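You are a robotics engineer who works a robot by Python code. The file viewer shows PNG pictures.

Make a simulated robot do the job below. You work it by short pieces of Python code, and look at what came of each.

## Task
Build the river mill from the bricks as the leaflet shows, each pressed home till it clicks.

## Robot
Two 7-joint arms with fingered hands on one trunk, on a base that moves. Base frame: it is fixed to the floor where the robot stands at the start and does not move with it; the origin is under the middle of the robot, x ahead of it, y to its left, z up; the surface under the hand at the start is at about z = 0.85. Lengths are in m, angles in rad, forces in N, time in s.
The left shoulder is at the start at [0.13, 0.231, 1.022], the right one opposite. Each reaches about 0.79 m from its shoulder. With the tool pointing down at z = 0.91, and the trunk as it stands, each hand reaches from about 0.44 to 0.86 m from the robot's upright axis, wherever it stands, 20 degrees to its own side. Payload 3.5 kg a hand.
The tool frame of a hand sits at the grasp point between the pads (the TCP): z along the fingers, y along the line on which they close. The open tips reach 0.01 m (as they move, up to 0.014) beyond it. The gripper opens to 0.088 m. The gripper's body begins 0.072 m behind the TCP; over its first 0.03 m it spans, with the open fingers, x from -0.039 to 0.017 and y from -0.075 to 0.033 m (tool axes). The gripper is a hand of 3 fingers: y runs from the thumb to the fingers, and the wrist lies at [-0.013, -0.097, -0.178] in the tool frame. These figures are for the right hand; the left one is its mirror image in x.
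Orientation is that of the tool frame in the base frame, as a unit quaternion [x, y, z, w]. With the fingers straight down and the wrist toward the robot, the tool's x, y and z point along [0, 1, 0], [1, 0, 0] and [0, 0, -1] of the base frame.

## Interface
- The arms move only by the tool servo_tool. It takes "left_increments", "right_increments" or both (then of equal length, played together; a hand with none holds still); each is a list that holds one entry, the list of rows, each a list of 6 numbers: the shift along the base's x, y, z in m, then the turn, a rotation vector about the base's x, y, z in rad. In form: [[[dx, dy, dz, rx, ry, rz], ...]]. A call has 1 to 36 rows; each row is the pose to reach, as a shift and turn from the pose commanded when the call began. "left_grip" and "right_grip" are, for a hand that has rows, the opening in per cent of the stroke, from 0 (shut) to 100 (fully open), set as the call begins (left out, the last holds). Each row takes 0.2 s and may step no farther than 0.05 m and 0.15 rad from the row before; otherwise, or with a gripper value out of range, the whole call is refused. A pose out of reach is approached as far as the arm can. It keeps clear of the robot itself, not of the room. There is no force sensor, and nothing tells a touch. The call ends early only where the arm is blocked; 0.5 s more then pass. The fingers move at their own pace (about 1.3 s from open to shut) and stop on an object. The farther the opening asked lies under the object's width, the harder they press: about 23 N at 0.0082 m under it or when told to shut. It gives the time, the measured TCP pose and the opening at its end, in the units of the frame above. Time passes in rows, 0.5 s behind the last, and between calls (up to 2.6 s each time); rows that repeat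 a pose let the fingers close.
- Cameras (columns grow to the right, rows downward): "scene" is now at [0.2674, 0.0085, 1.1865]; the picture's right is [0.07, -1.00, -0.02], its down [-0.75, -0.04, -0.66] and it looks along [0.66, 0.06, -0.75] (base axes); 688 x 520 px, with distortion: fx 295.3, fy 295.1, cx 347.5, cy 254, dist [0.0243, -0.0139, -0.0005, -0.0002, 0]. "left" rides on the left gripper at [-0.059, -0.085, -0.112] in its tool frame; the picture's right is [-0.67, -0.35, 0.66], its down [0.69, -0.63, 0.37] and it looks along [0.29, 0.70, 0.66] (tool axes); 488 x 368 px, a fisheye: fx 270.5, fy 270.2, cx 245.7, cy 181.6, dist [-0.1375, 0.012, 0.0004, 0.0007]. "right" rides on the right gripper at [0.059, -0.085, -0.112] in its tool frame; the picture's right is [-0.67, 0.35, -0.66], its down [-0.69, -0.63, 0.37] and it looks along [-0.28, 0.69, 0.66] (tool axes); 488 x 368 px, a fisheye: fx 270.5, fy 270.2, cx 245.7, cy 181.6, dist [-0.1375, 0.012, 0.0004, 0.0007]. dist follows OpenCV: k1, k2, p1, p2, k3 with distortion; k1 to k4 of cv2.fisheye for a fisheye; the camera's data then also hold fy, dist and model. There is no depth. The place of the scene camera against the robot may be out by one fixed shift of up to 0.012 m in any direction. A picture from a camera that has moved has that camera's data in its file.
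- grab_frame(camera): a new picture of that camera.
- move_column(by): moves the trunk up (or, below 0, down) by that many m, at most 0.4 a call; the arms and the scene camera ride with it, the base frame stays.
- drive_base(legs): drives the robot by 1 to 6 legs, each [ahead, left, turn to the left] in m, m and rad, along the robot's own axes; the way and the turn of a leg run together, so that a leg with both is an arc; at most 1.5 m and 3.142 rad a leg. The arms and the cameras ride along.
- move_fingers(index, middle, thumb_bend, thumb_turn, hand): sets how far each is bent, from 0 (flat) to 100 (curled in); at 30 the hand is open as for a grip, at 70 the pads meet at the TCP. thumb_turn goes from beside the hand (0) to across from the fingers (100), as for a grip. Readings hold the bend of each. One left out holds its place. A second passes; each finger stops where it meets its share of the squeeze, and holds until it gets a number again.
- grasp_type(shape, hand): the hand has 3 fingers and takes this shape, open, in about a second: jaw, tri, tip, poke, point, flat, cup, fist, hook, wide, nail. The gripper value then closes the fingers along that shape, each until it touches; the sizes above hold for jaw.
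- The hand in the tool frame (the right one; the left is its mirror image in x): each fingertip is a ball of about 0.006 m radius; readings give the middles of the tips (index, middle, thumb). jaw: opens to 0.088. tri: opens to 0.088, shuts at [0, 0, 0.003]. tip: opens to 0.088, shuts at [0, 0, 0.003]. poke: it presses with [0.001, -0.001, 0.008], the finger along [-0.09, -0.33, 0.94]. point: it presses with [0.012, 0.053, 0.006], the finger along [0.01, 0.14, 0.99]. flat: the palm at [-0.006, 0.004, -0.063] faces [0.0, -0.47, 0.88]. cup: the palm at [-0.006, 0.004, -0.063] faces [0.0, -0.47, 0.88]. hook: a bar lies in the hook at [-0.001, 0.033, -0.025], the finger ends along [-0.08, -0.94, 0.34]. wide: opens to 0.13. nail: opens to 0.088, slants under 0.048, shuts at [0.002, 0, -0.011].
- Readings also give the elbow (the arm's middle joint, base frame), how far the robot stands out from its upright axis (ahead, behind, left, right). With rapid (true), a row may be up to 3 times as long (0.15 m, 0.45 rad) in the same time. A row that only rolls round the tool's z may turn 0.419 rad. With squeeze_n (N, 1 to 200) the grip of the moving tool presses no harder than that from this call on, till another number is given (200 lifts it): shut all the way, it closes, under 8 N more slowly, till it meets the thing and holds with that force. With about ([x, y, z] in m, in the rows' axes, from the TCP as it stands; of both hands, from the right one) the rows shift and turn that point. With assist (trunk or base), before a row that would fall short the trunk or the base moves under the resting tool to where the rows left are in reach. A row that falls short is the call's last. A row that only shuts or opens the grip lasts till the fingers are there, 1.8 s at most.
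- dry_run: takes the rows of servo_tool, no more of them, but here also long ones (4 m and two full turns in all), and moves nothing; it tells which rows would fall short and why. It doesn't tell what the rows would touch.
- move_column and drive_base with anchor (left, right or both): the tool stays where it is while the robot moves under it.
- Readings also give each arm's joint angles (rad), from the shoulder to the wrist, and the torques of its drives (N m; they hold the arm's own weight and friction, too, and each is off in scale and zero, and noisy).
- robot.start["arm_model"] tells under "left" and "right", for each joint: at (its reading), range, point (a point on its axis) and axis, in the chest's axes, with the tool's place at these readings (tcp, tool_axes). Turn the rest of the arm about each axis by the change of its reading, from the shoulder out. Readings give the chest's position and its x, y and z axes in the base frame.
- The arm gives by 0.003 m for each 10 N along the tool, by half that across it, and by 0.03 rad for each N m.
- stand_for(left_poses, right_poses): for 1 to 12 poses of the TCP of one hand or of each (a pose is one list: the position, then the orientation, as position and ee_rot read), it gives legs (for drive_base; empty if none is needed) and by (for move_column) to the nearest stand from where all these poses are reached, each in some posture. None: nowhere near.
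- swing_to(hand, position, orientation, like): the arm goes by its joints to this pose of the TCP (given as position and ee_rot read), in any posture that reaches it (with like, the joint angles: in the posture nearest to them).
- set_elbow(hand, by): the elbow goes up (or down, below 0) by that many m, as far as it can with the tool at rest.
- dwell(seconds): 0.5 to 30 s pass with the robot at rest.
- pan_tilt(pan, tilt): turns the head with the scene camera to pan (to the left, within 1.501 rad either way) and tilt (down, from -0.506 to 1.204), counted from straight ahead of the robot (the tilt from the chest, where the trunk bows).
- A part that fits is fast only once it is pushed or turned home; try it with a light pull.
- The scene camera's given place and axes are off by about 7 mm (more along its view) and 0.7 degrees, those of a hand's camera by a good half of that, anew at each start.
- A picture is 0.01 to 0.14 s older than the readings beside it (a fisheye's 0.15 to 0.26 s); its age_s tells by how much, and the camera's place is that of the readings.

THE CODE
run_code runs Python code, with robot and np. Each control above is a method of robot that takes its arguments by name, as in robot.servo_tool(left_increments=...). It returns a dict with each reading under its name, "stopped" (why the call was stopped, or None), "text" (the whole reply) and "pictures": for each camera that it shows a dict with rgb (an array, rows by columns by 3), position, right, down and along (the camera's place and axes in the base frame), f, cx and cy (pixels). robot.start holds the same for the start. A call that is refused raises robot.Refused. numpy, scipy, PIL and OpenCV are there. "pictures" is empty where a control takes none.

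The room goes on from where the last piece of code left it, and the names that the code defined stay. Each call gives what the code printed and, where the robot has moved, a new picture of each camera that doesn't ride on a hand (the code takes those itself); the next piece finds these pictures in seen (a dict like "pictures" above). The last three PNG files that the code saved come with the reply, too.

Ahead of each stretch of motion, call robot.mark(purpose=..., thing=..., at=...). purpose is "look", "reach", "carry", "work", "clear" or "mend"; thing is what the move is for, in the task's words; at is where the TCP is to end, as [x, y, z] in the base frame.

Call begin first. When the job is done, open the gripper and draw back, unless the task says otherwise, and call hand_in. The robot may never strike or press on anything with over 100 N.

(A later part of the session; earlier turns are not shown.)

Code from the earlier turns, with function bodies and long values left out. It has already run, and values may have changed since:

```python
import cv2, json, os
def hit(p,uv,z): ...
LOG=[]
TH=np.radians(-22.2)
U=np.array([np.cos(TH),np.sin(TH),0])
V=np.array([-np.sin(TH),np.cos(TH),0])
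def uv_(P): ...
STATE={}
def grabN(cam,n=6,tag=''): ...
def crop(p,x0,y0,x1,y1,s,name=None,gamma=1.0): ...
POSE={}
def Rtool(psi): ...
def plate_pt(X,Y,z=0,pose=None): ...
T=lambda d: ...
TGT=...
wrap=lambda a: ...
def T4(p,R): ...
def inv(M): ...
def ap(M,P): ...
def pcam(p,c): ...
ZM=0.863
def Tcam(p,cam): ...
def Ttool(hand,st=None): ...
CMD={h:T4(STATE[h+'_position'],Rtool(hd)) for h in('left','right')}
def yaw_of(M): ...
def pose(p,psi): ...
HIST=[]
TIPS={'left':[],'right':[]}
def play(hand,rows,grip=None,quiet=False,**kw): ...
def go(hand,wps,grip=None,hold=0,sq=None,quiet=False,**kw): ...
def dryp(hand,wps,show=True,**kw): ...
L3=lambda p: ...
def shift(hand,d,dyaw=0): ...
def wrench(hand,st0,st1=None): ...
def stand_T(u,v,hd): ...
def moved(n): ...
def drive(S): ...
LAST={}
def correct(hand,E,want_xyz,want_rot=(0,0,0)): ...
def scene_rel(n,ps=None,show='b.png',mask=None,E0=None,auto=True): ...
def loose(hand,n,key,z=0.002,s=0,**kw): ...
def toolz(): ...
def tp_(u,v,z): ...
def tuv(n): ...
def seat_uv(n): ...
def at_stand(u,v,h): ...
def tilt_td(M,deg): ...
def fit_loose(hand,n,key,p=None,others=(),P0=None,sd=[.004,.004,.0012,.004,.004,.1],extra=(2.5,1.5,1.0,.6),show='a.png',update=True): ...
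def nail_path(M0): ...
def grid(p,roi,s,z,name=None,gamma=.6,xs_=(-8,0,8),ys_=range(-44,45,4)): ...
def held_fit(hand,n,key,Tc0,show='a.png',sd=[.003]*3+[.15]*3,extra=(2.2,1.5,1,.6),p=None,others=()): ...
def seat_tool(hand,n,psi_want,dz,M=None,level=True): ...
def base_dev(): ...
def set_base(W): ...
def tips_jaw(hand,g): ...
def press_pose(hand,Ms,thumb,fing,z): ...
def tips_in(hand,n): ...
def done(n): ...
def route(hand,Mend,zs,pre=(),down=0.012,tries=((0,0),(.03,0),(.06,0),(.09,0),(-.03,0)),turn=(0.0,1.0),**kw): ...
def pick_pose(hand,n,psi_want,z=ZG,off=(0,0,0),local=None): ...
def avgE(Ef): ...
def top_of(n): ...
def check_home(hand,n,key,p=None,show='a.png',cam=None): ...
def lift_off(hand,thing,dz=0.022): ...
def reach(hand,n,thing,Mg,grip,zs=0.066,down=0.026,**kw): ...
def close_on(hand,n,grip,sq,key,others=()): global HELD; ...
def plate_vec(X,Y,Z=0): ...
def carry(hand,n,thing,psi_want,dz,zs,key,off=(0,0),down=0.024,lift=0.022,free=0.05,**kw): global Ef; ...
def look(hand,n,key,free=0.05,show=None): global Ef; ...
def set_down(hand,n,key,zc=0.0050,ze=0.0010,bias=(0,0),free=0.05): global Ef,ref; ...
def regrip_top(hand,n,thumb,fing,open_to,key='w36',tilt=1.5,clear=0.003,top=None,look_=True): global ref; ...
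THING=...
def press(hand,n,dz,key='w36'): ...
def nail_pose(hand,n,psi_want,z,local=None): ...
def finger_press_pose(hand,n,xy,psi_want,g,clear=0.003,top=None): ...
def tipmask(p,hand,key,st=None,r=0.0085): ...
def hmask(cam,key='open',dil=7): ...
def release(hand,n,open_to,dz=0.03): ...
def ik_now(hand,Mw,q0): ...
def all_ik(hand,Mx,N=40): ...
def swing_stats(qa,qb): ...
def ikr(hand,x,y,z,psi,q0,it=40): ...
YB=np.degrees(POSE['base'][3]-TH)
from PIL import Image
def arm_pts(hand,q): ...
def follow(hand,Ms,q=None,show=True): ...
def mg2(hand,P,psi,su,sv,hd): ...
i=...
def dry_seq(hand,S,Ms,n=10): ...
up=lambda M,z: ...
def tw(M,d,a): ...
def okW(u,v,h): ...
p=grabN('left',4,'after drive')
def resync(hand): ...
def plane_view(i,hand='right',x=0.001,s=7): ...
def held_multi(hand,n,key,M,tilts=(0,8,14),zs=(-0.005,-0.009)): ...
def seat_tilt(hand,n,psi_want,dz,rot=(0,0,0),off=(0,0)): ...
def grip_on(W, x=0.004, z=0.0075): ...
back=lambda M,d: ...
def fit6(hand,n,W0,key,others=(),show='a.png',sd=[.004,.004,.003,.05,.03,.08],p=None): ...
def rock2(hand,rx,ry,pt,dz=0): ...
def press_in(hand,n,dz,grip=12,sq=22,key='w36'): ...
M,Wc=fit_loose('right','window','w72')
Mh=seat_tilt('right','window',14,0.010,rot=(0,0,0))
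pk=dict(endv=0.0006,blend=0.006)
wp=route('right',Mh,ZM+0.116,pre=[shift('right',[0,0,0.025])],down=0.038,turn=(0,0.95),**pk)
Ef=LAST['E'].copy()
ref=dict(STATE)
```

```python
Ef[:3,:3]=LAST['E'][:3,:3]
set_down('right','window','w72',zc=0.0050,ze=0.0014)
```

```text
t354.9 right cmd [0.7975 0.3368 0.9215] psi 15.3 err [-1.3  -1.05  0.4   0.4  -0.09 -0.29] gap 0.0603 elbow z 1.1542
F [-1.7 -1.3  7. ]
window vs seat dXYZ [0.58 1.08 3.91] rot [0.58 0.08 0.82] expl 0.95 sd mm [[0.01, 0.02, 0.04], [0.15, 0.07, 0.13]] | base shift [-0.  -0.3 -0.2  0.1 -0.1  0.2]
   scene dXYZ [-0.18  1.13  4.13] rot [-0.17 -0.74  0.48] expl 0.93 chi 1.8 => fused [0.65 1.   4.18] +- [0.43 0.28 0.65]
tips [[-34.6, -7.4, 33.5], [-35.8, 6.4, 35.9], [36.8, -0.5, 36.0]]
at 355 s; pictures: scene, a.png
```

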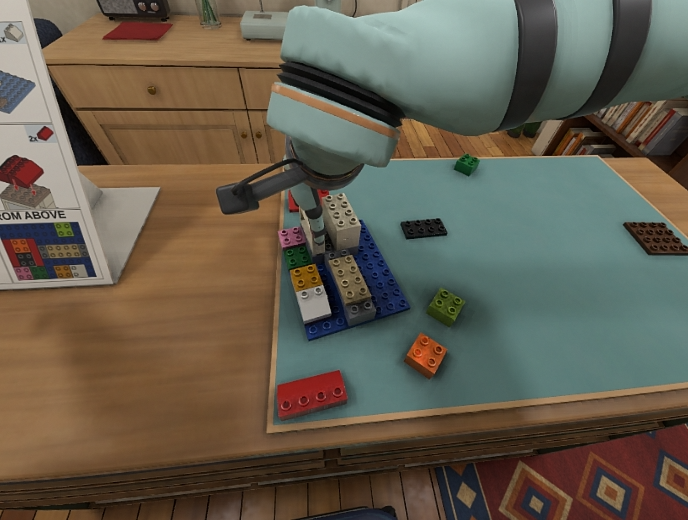

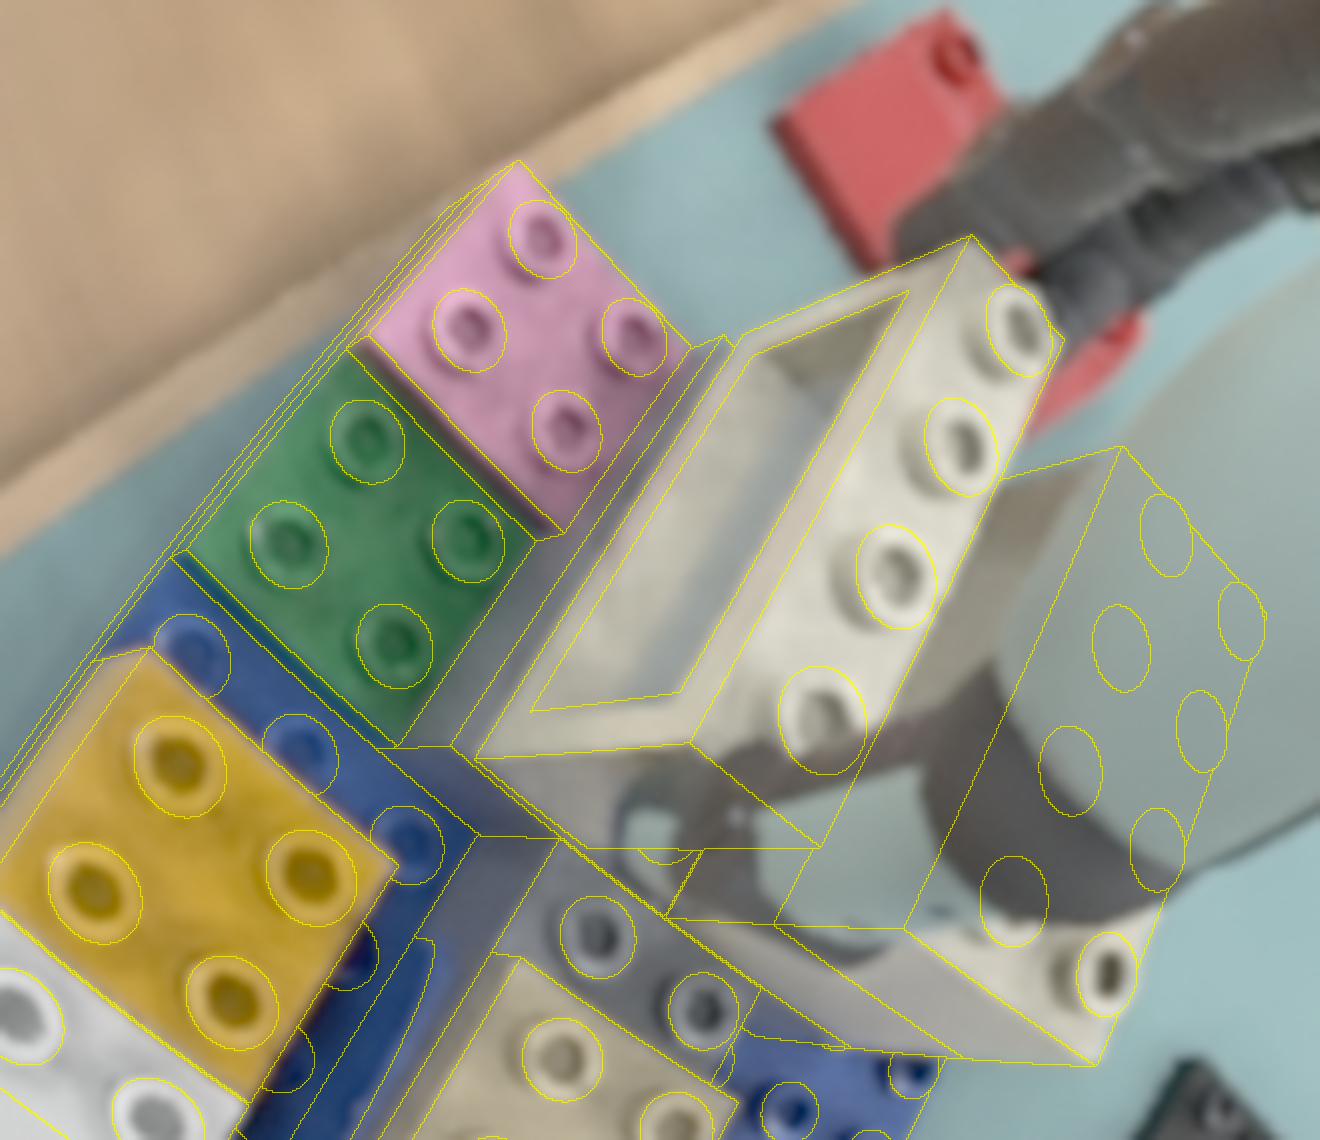

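```python
d=plate_vec(-0.0006,-0.0011)
go('right',[shift('right',d*.3+[0,0,0.0024],np.radians(-0.3)),shift('right',d+[0,0,0.0024],np.radians(-0.8)),shift('right',d+[0,0,-0.0003],np.radians(-0.8))],v=0.002,acc=0.003,endv=0.001,blend=0.0003); print('F',wrench('right',ref).round(1))
loose('right','window','w72',z=0.003,N=4,free=0.05,extra=(1.5,1,.6)); Ef=avgE(scene_rel('window',ps=grabN('scene',4),show=None)); base_dev()
```

```text
t355.9 right cmd [0.7982 0.3379 0.9212] psi 14.5 err [-1.85  1.15  0.4   0.23 -0.1   0.11] gap 0.0603 elbow z 1.1577
F [-1.5 -0.9  5.2]
window vs seat dXYZ [-0.55  0.25  2.99] rot [1.97 0.08 0.37] expl 0.95 sd mm [[0.01, 0.03, 0.04], [0.16, 0.08, 0.13]] | base shift [ 0.1  0.4  0.1 -0.4  0.1 -0.2]
   scene dXYZ [-0.91  0.33  3.49] rot [ 1.64 -0.62  0.  ] expl 0.94 chi 1.1 => fused [-0.56  0.25  3.08] +- [0.43 0.3  0.66]
base off: mm [-0.6  1.1 -0.1] deg [-0.31 -0.17 -0.11]
at 356 s; pictures: scene, a.png
```

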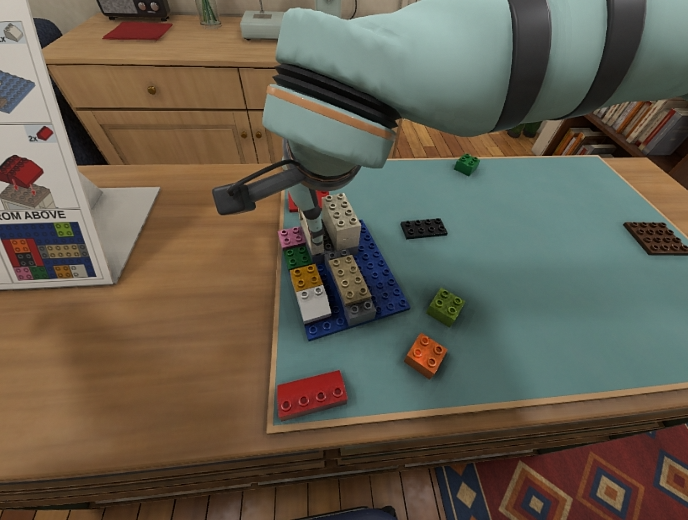

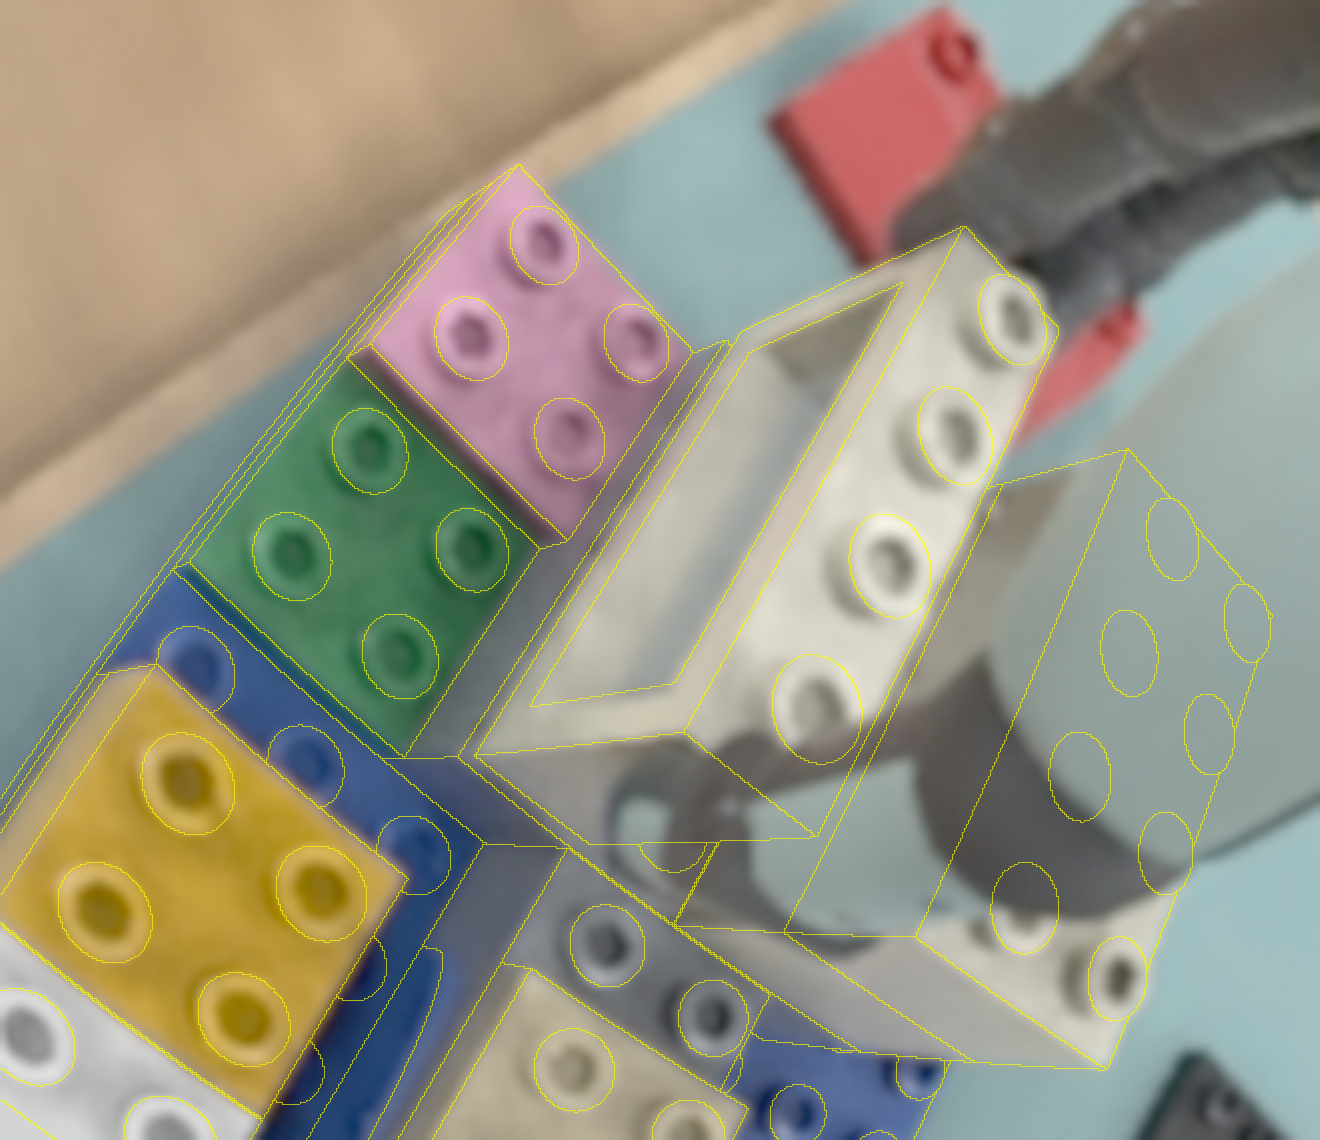

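```python
robot.mark(purpose='work',thing=THING['window']+' (press home)',at=L3(CMD['right'][:3,3]-[0,0,0.003]))
d=plate_vec(0.0002,0.0008)
go('right',[shift('right',d+[0,0,-0.0015]),shift('right',d+[0,0,-0.008])],grip=52,sq=18,v=0.0025,endv=0.0007,acc=0.0015,blend=0.0005); print('F',wrench('right',ref).round(1))
z=check_home('right','window','w72'); print(tips_in('right','window')); base_dev()
```

```text
t357.0 right cmd [0.7979 0.3371 0.9132] psi 14.5 err [-0.14  0.11  4.2   0.3  -0.34  0.2 ] gap 0.0591 elbow z 1.1542
F [-3.5 -0.4 18.3]
window [right] corner gaps mm [0.27 0.18 0.33 0.42] mean 0.30 expl 0.94 (other start: 0.15, 0.93)
[[-35.3, -7.0, 28.5], [-36.0, 6.0, 30.7], [34.2, -1.2, 31.0]]
base off: mm [-1.3  0.7  0. ] deg [-0.34 -0.21 -0.11]
at 357 s; pictures: scene, a.png
```

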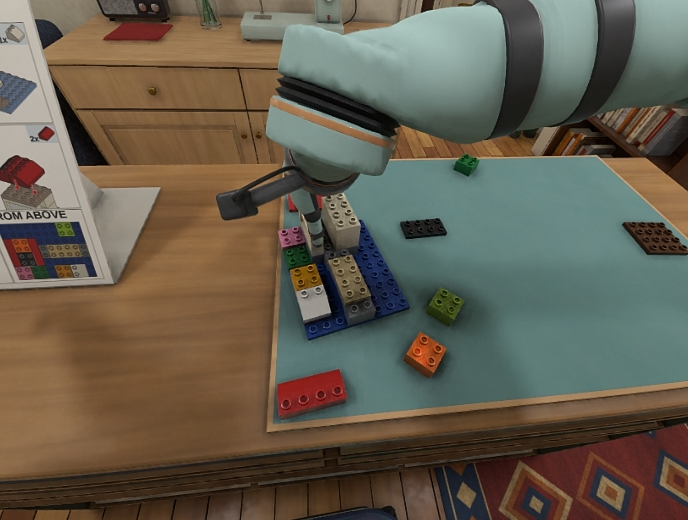

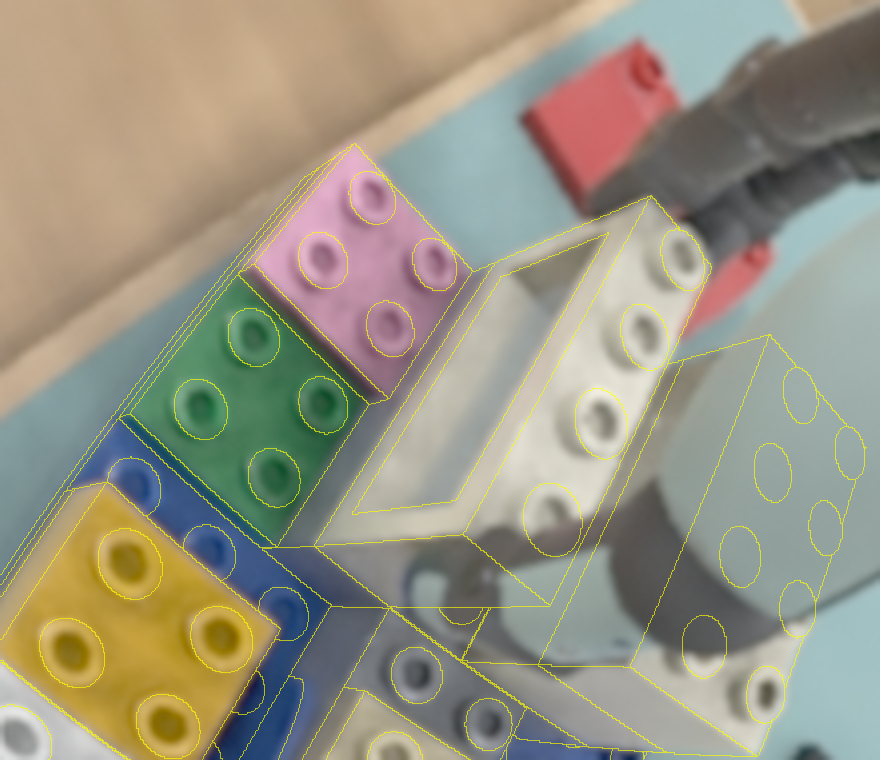

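```python
go('right',[shift('right',[0,0,-0.0018])],v=0.0025,endv=0.0012,acc=0.002); print('F',wrench('right',ref).round(1))
z=check_home('right','window','w72',show=None)
release('right','window',86,dz=0.032); z=check_home('right','window','w72'); check_home('right','window','w72',cam='scene',show='b.png'); base_dev()
```

```text
t357.6 right cmd [0.7979 0.3371 0.9114] psi 14.5 err [-0.14  0.21  5.7   0.29 -0.5   0.2 ] gap 0.0591 elbow z 1.1542
F [-2.7 -1.7 20.8]
window [right] corner gaps mm [-0.05 -0.16  0.01  0.12] mean -0.02 expl 0.94 (other start: 0.05, 0.94)
window [right] corner gaps mm [-0.48 -0.5  -0.37 -0.34] mean -0.42 expl 0.96 (other start: -0.37, 0.95)
window [scene] corner gaps mm [-0.   -0.13 -0.18 -0.05] mean -0.09 expl 0.91 (other start: -0.06, 0.91)
base off: mm [-0.   0.7  0.9] deg [-0.42 -0.28 -0.06]
at 359 s; pictures: scene, a.png, b.png
```

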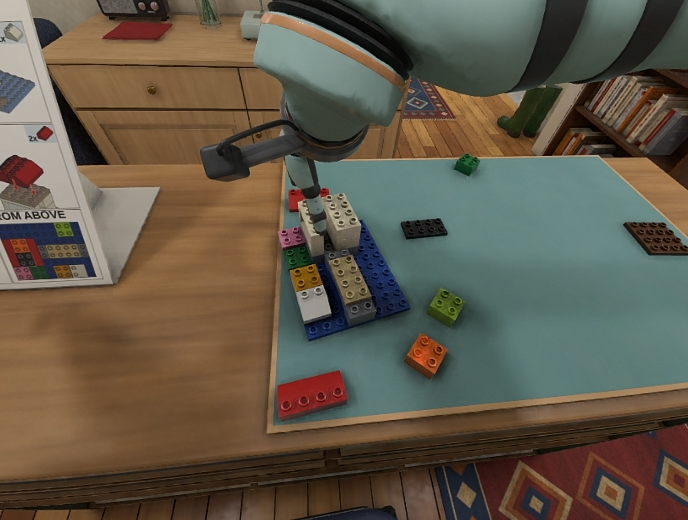

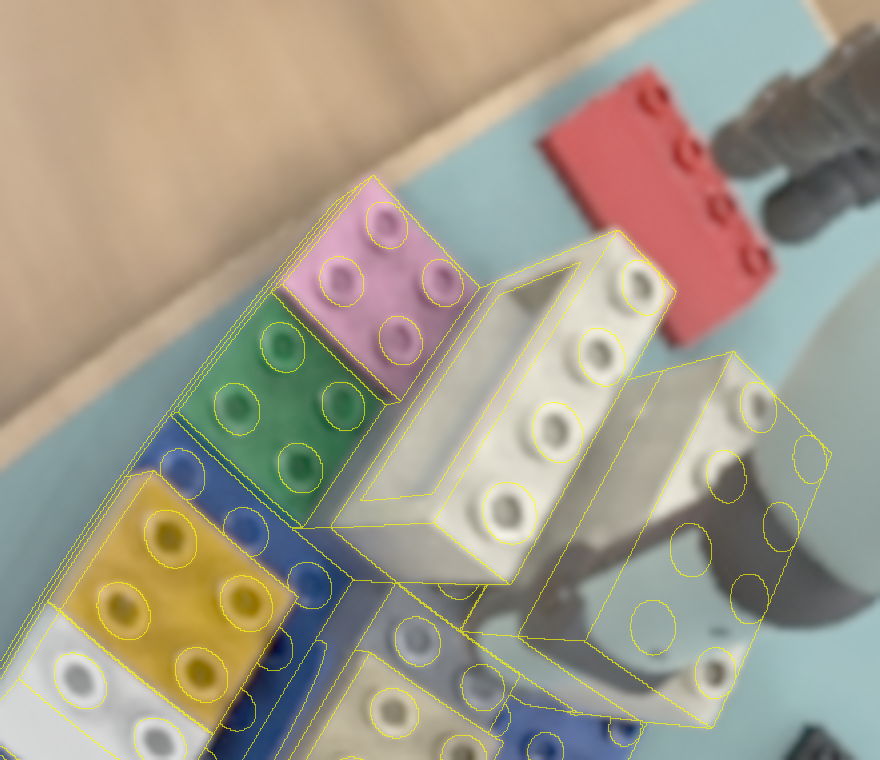

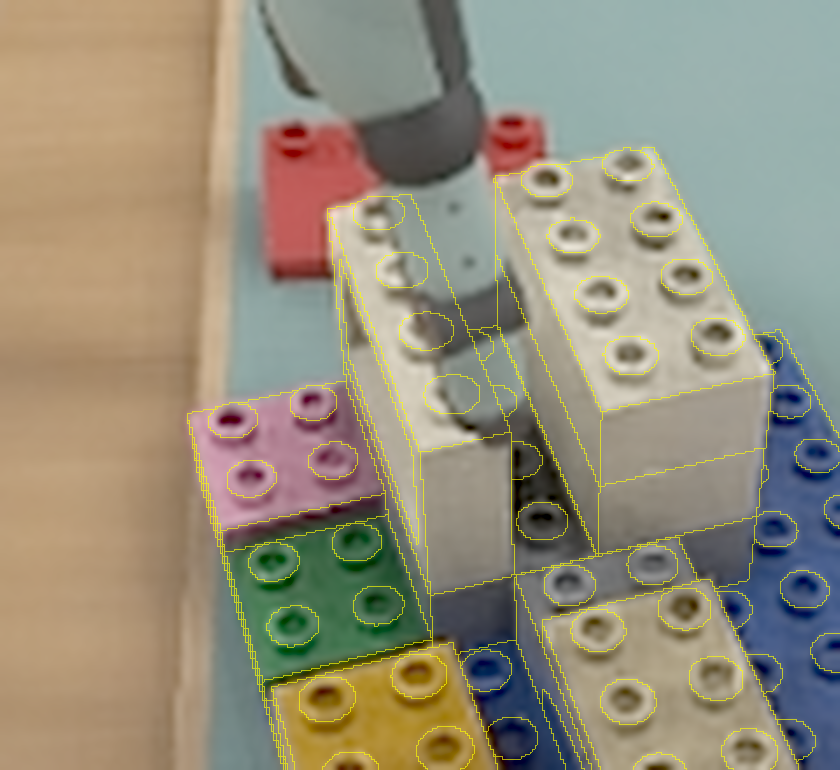

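```python
set_base(LAST['Tb_world']); done('window')
Hr=[h for h in HIST if h[0]=='right']
for h,tp in zip(Hr,TIPS['right'][-len(Hr):]):
    st=h[2]
    if st['right_shape']!='nail' and (st['t']<30 or 84<st['t']<126):
        Tt=Ttool('right',st); print(st['t'],st['right_shape'],'uv',uv_(h[1][:3,3])[0,:2].round(3),'psi',round(np.degrees(wrap(yaw_of(h[1])-TH))),'cmd z',round((h[1][2,3]-ZM)*1e3,1),'z',round((st['right_position'][2]-ZM)*1e3,1),'grip',round(tp[0]),'gap',st['right_finger_gap'],'tips z',((ap(Tt,np.array(st['right_fingertips']))[:,2]-ZM)*1e3).round(1))
```

```text
done: ['greenP', 'brownP', 'greyA', 'greyB', 'pink', 'yellow', 'white', 'arch', 'tan', 'creamB', 'creamA', 'window']
17.3 jaw uv [0.736 0.248] psi 19 cmd z 39.7 z 42.7 grip 84 gap 0.0722 tips z [40.  39.9 40.8]
19.1 jaw uv [0.737 0.25 ] psi 19 cmd z 10.7 z 13.1 grip 84 gap 0.0722 tips z [10.4 10.3 11.2]
19.8 jaw uv [0.738 0.25 ] psi 19 cmd z 7.1 z 8.3 grip 84 gap 0.0722 tips z [5.6 5.5 6.4]
20.9 jaw uv [0.738 0.25 ] psi 19 cmd z 7.1 z 11.5 grip 0 gap 0.0481 tips z [ 8.8  7.9 10.4]
21.8 jaw uv [0.738 0.25 ] psi 19 cmd z 7.1 z 8.7 grip 82 gap 0.0723 tips z [4.7 6.1 5.7]
22.4 jaw uv [0.738 0.25 ] psi 19 cmd z 5.6 z 8.3 grip 82 gap 0.0723 tips z [4.4 5.8 5.2]
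23.1 jaw uv [0.738 0.25 ] psi 19 cmd z 5.6 z 8.5 grip 69 gap 0.0644 tips z [4.8 5.8 5.5]
24.5 jaw uv [0.738 0.25 ] psi 19 cmd z 25.6 z 28.5 grip 69 gap 0.0607 tips z [25.3 26.4 25.7]
87.3 jaw uv [0.557 0.672] psi 22 cmd z 28.0 z 27.7 grip 100 gap 0.0818 tips z [25.  24.8 27.1]
92.0 jaw uv [0.567 0.648] psi 14 cmd z 10.5 z 10.6 grip 100 gap 0.0818 tips z [8.3 7.7 9.5]
93.6 jaw uv [0.566 0.654] psi 14 cmd z 38.0 z 38.0 grip 100 gap 0.0818 tips z [35.6 35.1 37.1]
95.6 jaw uv [0.611 0.633] psi 10 cmd z 36.4 z 35.6 grip 41 gap 0.0356 tips z [32.2 32.7 32.9]
96.5 jaw uv [0.613 0.635] psi 11 cmd z 30.6 z 29.7 grip 41 gap 0.0354 tips z [26.3 26.6 27.1]
97.6 jaw uv [0.613 0.635] psi 11 cmd z 25.1 z 25.6 grip 41 gap 0.0361 tips z [22.4 22.6 23.6]
98.5 jaw uv [0.613 0.635] psi 11 cmd z 20.1 z 24.6 grip 41 gap 0.0369 tips z [21.5 21.8 22.4]
99.6 jaw uv [0.612 0.635] psi 11 cmd z 17.5 z 23.4 grip 41 gap 0.037 tips z [21.5 21.9 20. ]
100.5 jaw uv [0.612 0.635] psi 11 cmd z 13.8 z 23.2 grip 41 gap 0.0371 tips z [21.8 22.8 18.9]
102.1 jaw uv [0.613 0.635] psi 11 cmd z 52.1 z 51.5 grip 41 gap 0.0347 tips z [48.2 48.5 48.1]
106.8 jaw uv [0.458 0.118] psi -84 cmd z 36.0 z 36.2 grip 84 gap 0.0757 tips z [33.7 31.4 33.6]
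107.8 jaw uv [0.458 0.119] psi -84 cmd z 7.8 z 9.3 grip 84 gap 0.0756 tips z [6.8 6.3 6.7]
109.3 jaw uv [0.458 0.119] psi -84 cmd z 7.8 z 11.2 grip 52 gap 0.0379 tips z [ 7.4  7.5 10. ]
111.0 jaw uv [0.434 0.125] psi -110 cmd z 10.0 z 11.0 grip 52 gap 0.0444 tips z [7.3 7.5 8.9]
113.5 jaw uv [0.429 0.164] psi -110 cmd z 9.5 z 9.2 grip 52 gap 0.0459 tips z [5.9 6.  6.1]
115.2 jaw uv [0.446 0.137] psi -86 cmd z 10.5 z 10.6 grip 82 gap 0.0745 tips z [7.7 8.6 7.2]
116.2 jaw uv [0.446 0.137] psi -86 cmd z 5.5 z 9.4 grip 82 gap 0.0714 tips z [5.5 7.2 5.2]
118.1 jaw uv [0.445 0.174] psi -89 cmd z 9.5 z 12.7 grip 72 gap 0.0638 tips z [9.8 9.4 9.9]
119.2 jaw uv [0.445 0.174] psi -89 cmd z 41.5 z 41.2 grip 72 gap 0.0652 tips z [37.6 38.6 37.9]
at 359 s; pictures: none, as the robot has not moved
```

```python
ps=grabN('scene',4); print(tuv('brown44'))
def PT(u,v,z,psi): p=tp_(u,v,0); p[2]=ZM+z; return pose(p,T(psi))
sb=seat_uv('brown44'); Ms44=pose(plate_pt(2,5.25),T(YB-180)); Ms44[2,3]=ZM+0.0064+0.0576+0.009
seqs=[PT(.6,.3,.11,5),PT(.6,.125,.04,7),PT(.6,.125,.009,7),PT(.6,.065,.009,7),PT(.6,.008,.025,-4),PT(.6,.008,.005,-4),PT(.6,.008,.05,-4),PT(.62,.3,.11,5),up(Ms44,.02),Ms44,up(Ms44,-.005)]
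for s in ((.083,.606,1.9),(.08,.56,0),(.08,.52,0),(.08,.48,0),(.06,.48,8),(.06,.44,10),(.06,.44,18),(.08,.44,0),(.08,.40,0)):
    print(s,dry_seq('right',stand_T(*s),seqs)[:170])
```

```text
(array([0.5998, 0.0835]), np.float64(-94.41023768333615))
(0.083, 0.606, 1.9) right hand would fall short: row 12, 13, 14, 15, 16, 17, 18, 19, 20, 21 (row 12: joint 7 at its end (1 is at the shoulder); short by 0.039 m and 0.0 rad; another posture 
(0.08, 0.56, 0) right hand would fall short: row 12, 13, 14, 15, 16, 17, 18 (row 12: joint 7 at its end (1 is at the shoulder); short by 0.011 m and 0.035 rad; another posture of the arm
(0.08, 0.52, 0) right hand would fall short: row 13, 14, 15, 16 (row 13: joint 7 at its end (1 is at the shoulder); short by 0.03 m and 0.017 rad; another posture of the arm reaches the 
(0.08, 0.48, 0) every row is in reach
(0.06, 0.48, 8) right hand would fall short: row 14 (row 14: joint 7 at its end (1 is at the shoulder); short by 0.006 m and 0.0 rad; another posture of the arm reaches the last pose; wi
(0.06, 0.44, 10) every row is in reach
(0.06, 0.44, 18) every row is in reach
(0.08, 0.44, 0) every row is in reach
(0.08, 0.4, 0) every row is in reach
at 359 s; pictures: scene
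```

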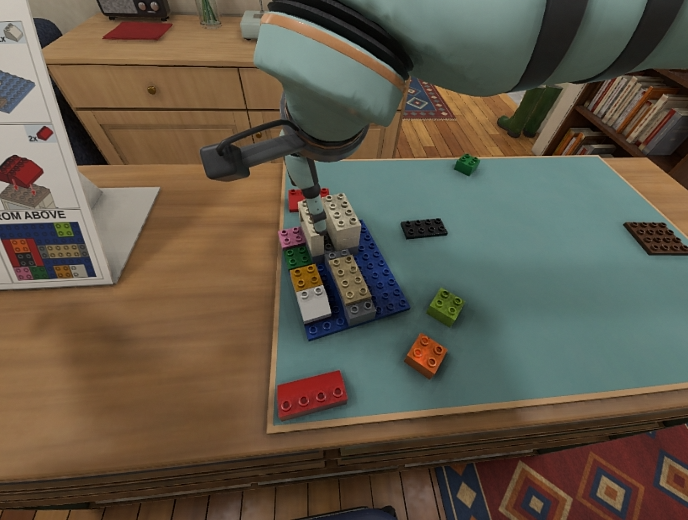

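```python
def seatM(n,psi,ztcp):
    M=pose(plate_pt(*TGT[n][:2]),T(psi)); M[2,3]=ZM+0.0064+TGT[n][2]+ztcp; return M
def pickM(n,psi,z=0.014): return pose(POSE[n][:3]+[0,0,z],T(psi))
def job_seq(n,pp,ps_,z=0.014,zs=0.12):
    a=pickM(n,pp,z); b=seatM(n,ps_,z); return [up(a,zs-z),a,up(a,zs-z),up(b,.025),up(b,-.012),up(b,.025)]
J={'b44':seqs,'redF':job_seq('redF',-89,-76),'redN':job_seq('redN',-82,-76),'black':job_seq('black',3.5,14,-.005),'blackL':job_seq('black',-86.5,-76,.008),'orange':job_seq('orange',-42,14),'orange2':job_seq('orange',-42,-76)}
for s in ((.03,.44,18),(.03,.47,18),(.03,.50,18),(.05,.46,18),(.03,.44,24),(.03,.48,24),(.03,.56,18),(.03,.6,15),(.05,.62,10)):
    print(s,[k for k,v in J.items() if 'every' in dry_seq('right',stand_T(*s),v)])
i=[i for i,l in enumerate(LOG) if l['cam']=='scene' and abs(l['r']['t']-261)<1.5][0]; p=LOG[i]['p']
print('plinth',[uv_(hit(p,[px],0.0))[0].round(3) for px in ((120,385),(300,417),(455,447))],'top edge',[uv_(hit(p,[px],ZM-0.008))[0].round(3) for px in ((60,249),(300,300),(650,352))])
print('base front',[uv_(hit(p,[(365,511)],z))[0].round(3) for z in (0.1,0.2,0.3)],LOG[i]['r']['robot x, y, heading'], robot.start.get('stands out'))
Image.fromarray(np.hstack([crop(p,200,380,520,520,3,None,.5)])).save('a.png'); crop(ps,200,420,520,520,3,'b.png',.5)
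```

```text
(0.03, 0.44, 18) ['b44', 'redN', 'black', 'blackL', 'orange', 'orange2']
(0.03, 0.47, 18) ['redN', 'black', 'blackL', 'orange', 'orange2']
(0.03, 0.5, 18) ['redN', 'black', 'blackL', 'orange', 'orange2']
(0.05, 0.46, 18) ['redN', 'black', 'blackL', 'orange', 'orange2']
(0.03, 0.44, 24) ['redN', 'black', 'blackL', 'orange', 'orange2']
(0.03, 0.48, 24) ['redN', 'black', 'blackL', 'orange', 'orange2']
(0.03, 0.56, 18) ['redF', 'redN', 'black', 'blackL']
(0.03, 0.6, 15) ['redF', 'redN', 'black', 'blackL']
(0.05, 0.62, 10) ['redF', 'redN', 'black', 'blackL']
Traceback (most recent call last):
  File "code240", line 9, in <module>
    i=[i for i,l in enumerate(LOG) if l['cam']=='scene' and abs(l['r']['t']-261)<1.5][0]; p=LOG[i]['p']
                                                                ~~~~~~^^^^^
KeyError: 't'
at 359 s; pictures: scene
```

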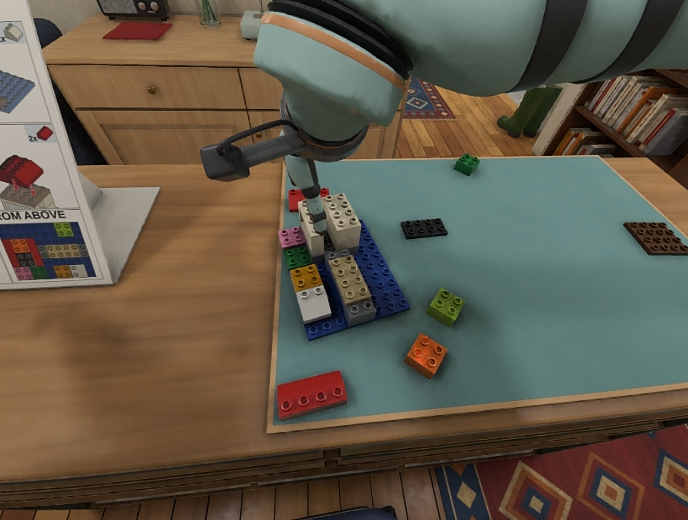

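```python
robot.mark(purpose='reach',thing=THING['brown44'],at=L3(PT(.6,.125,.009,5.6)[:3,3]))
wp=[PT(.612,.60,.102,13),PT(.61,.52,.104,10),PT(.61,.31,.062,7)]
t=dryp('right',wp,endv=0.008); assert 'every' in t
go('right',wp,grip=44,sq=200,endv=0.008)
drive(stand_T(.075,.44,0)); resync('left'); resync('right')
M,Wc=fit_loose('right','brown44','w36'); print(uv_(CMD['right'][:3,3]))
```

```text
11 rows: every row is in reach
t362.1 right cmd [0.6819 0.0565 0.9208] psi 7.0 err [-0.81  1.06 -0.33  0.43  0.19  0.09] gap 0.0376 elbow z 1.1051
drive [-0.01  -0.166 -0.033] None [0.0757 0.4378] 0.03 [array([ 2.5,  5.9, -1.6, -0.1,  0.1, -0.1]), array([-0.2,  5. ,  0.9,  0.3,  0.1,  0. ])]
resync left [ 0.7  3.  -1. ] -0.24
resync right [1.8 6.1 0.1] -0.04
brown44 in tool [-46.2   5.2  63.4] table [0.6014 0.0854 0.8573] yaw -94.4 cmd frame [0.6015 0.0852 0.8574] expl 0.97 moved [-2.1  1.4 -1.5  0.1  0.2  0. ]
[[0.5923 0.1307 0.9208]]
at 364 s; pictures: scene, a.png
```

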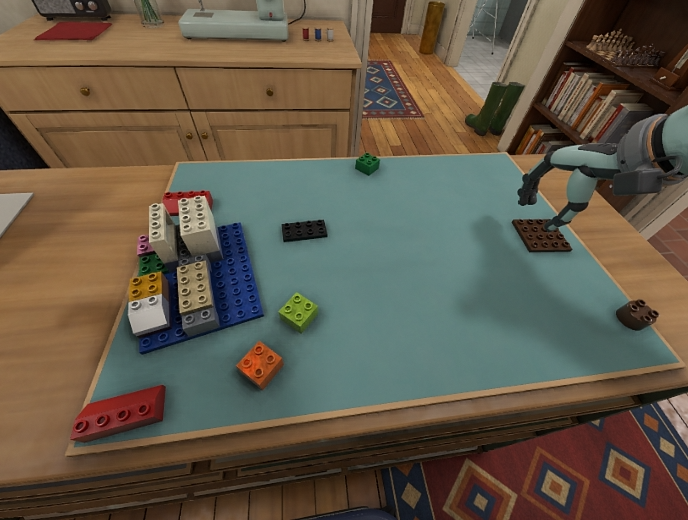

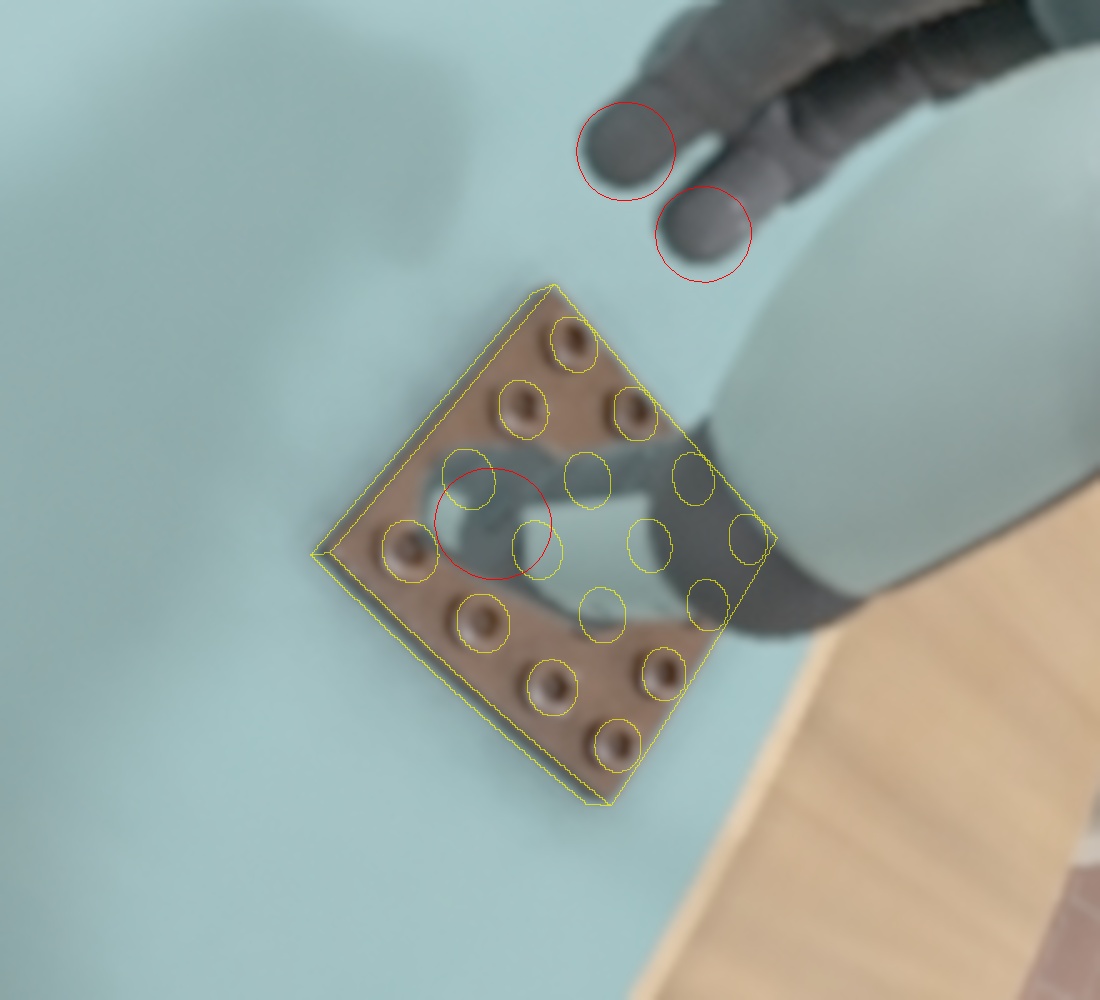

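```python
def top_view(p,cam,u0,u1,v0,v1,z=ZM,s=6,step=10):
    vv,uu=np.meshgrid(np.arange(v1,v0,-0.001/s),np.arange(u1,u0,-0.001/s)); P=uu.reshape(-1,1)*U+vv.reshape(-1,1)*V; P[:,2]=z
    uv=pcam(p,ap(inv(Tcam(p,cam)),P)).reshape(uu.shape+(2,)).astype(np.float32); im=cv2.remap(p['rgb'],uv[...,0],uv[...,1],cv2.INTER_CUBIC)
    for v in np.arange(np.ceil(v0*100),v1*100)*.01: x=int((v1-v)*1e3*s); cv2.line(im,(x,0),(x,im.shape[0]),(255,255,0),1); cv2.putText(im,'%.2f'%v,(x+2,14),0,.4,(255,0,0))
    return im
pr=LOG[-1]['p']; ps=grabN('scene',4)
Image.fromarray(np.hstack([top_view(pr,'right',.52,.66,-.01,.09),top_view(ps,'scene',.52,.66,-.01,.09)])).save('a.png')
```

```text
at 364 s; pictures: a.png
```

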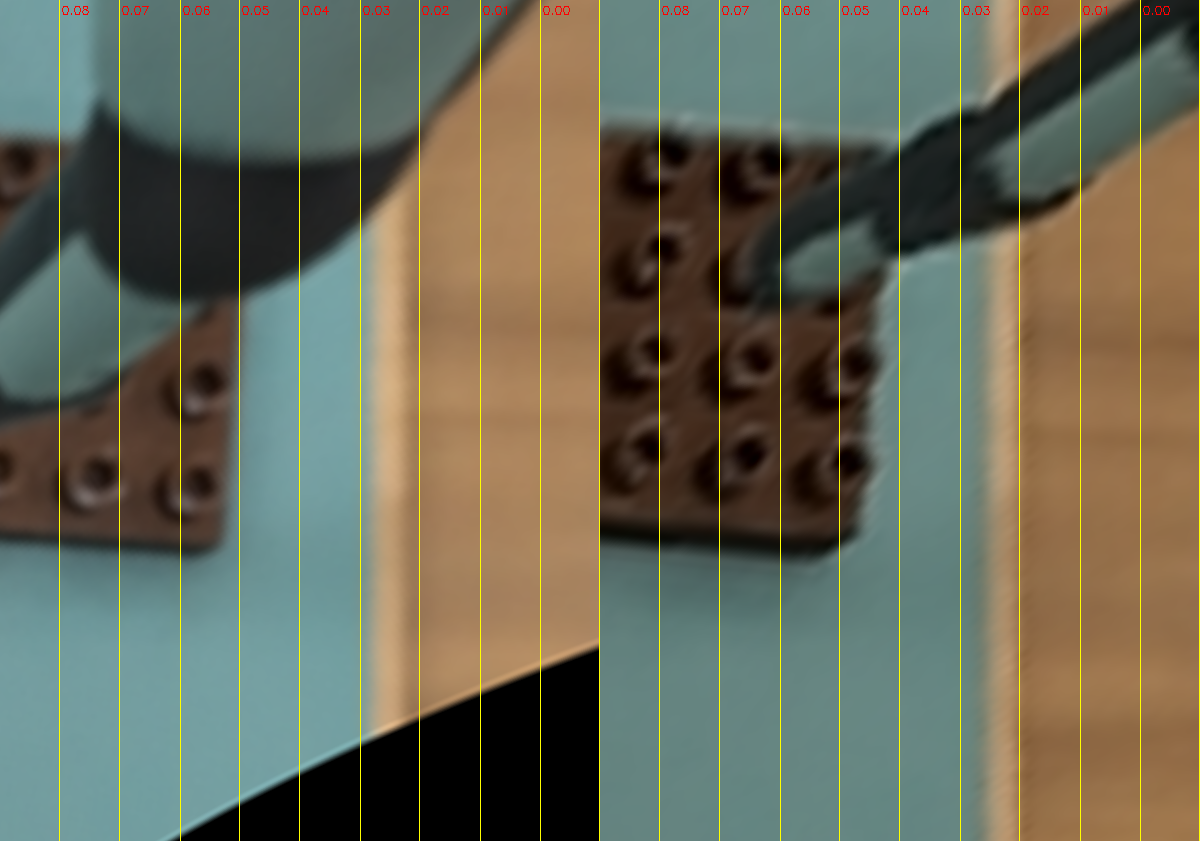

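```python
yaw44=POSE['brown44'][3]+np.pi/2; nrm=np.array([-np.sin(yaw44),np.cos(yaw44),0]); c0=Wc[:3,3].copy(); c0[2]=ZM
tp=np.array(STATE['right_fingertips']); print(tp)
dl=tp[1]-tp[2]; psi_p=yaw44+np.arctan2(-dl[0],dl[1]); Rp=Rtool(psi_p); midt=(tp[1]+tp[2])/2; print(np.degrees(psi_p-TH))
def pushM(dist,z=0.0068): return T4(c0+nrm*dist+[0,0,z]-Rp@midt,Rp)
ref=dict(STATE)
go('right',[pushM(.045,.028),pushM(.0435)],v=0.02,acc=0.01,endv=0.002,blend=0.003); print('F',wrench('right',ref).round(1))
M,Wc=fit_loose('right','brown44','w36'); print((ap(inv(M),np.array(STATE['right_fingertips']))*1e3).round(1))
```

```text
[[ 0.006   0.0254  0.003 ]
 [-0.0089  0.0248  0.0033]
 [-0.0004 -0.0259  0.0022]]
5.136403156594997
t366.4 right cmd [ 0.6105 -0.1052  0.8684] psi 5.1 err [-1.79 -2.55 -0.28  0.25  0.04 -0.02] gap 0.0376 elbow z 1.0963
F [ 1.4  0.4 -0.6]
brown44 in tool [-46.7  -7.4  10.1] table [0.6012 0.0818 0.8578] yaw -94.3 cmd frame [0.6018 0.086  0.8582] expl 0.96 moved [ 3.7  0.2 -1.   0.3  0.1  0.1]
[[-57.4  23.9   6.9]
 [-42.6  25.7   6.6]
 [-42.7 -25.7   8.1]]
at 366 s; pictures: scene, a.png
```

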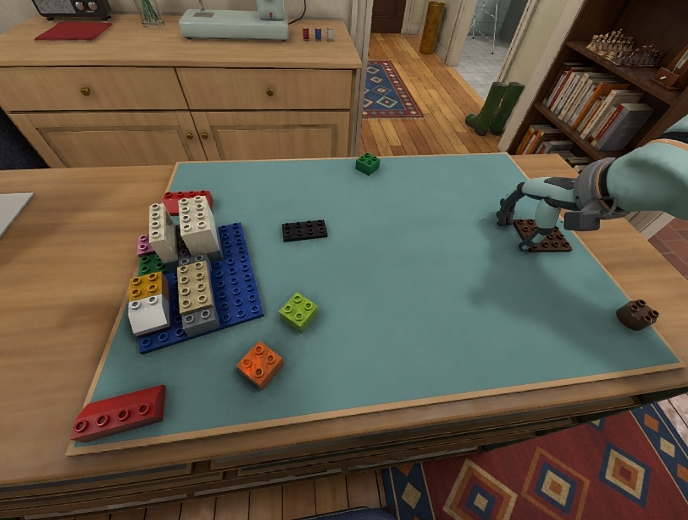

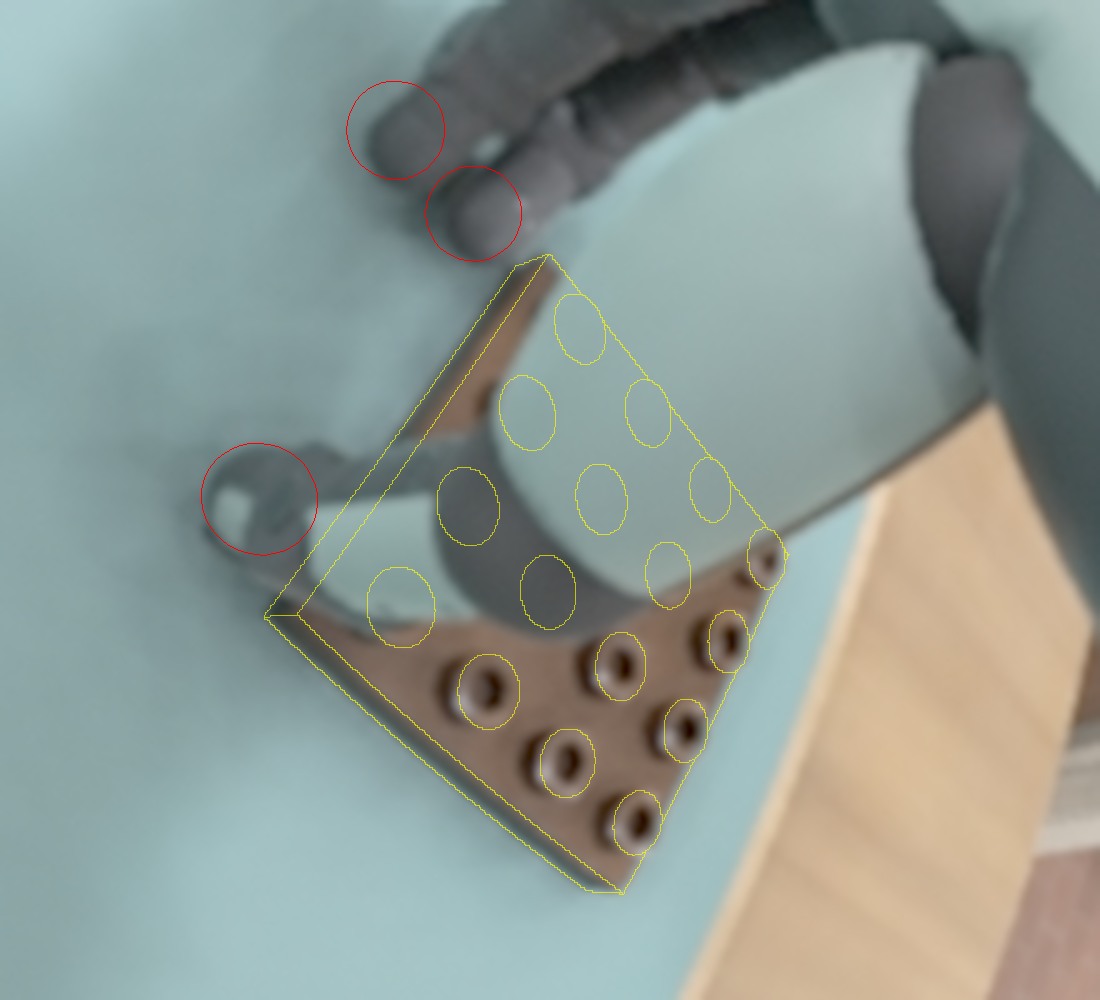

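```python
robot.mark(purpose='work',thing=THING['brown44']+' (slide to the edge to get a grip)',at=L3(CMD['right'][:3,3]-nrm*0.060))
go('right',[shift('right',-nrm*0.060+[0,0,-0.0002])],v=0.011,acc=0.004,endv=0.001); print('F',wrench('right',ref).round(1))
moved('brown44'); P0=POSE['brown44'].copy(); P0[:3]-=nrm*0.0555
M,Wc=fit_loose('right','brown44','w36',P0=P0,sd=[.004,.004,.002,.03,.03,.1]); print((ap(inv(M),np.array(STATE['right_fingertips']))*1e3).round(1))
pr=LOG[-1]['p']; ps=grabN('scene',4)
Image.fromarray(np.hstack([top_view(pr,'right',.52,.66,-.02,.08),top_view(ps,'scene',.52,.66,-.02,.08)])).save('b.png')
```

```text
t368.6 right cmd [ 0.5836 -0.1589  0.8682] psi 5.1 err [-1.14 -4.4   0.42  0.32 -0.05 -0.02] gap 0.039 elbow z 1.0975
F [ 3.   0.2 -1.7]
brown44 in tool [-42.5  -8.1   9. ] table [0.5954 0.0271 0.8585] yaw -95.1 cmd frame [0.5961 0.0303 0.8592] expl 0.95 moved [-0.5 -1.6 -0.3  0.4  0.5 -0.8]
[[-53.7  24.5   5.5]
 [-38.9  26.5   5.3]
 [-38.3 -24.9   6.9]]
at 369 s; pictures: scene, a.png, b.png
```

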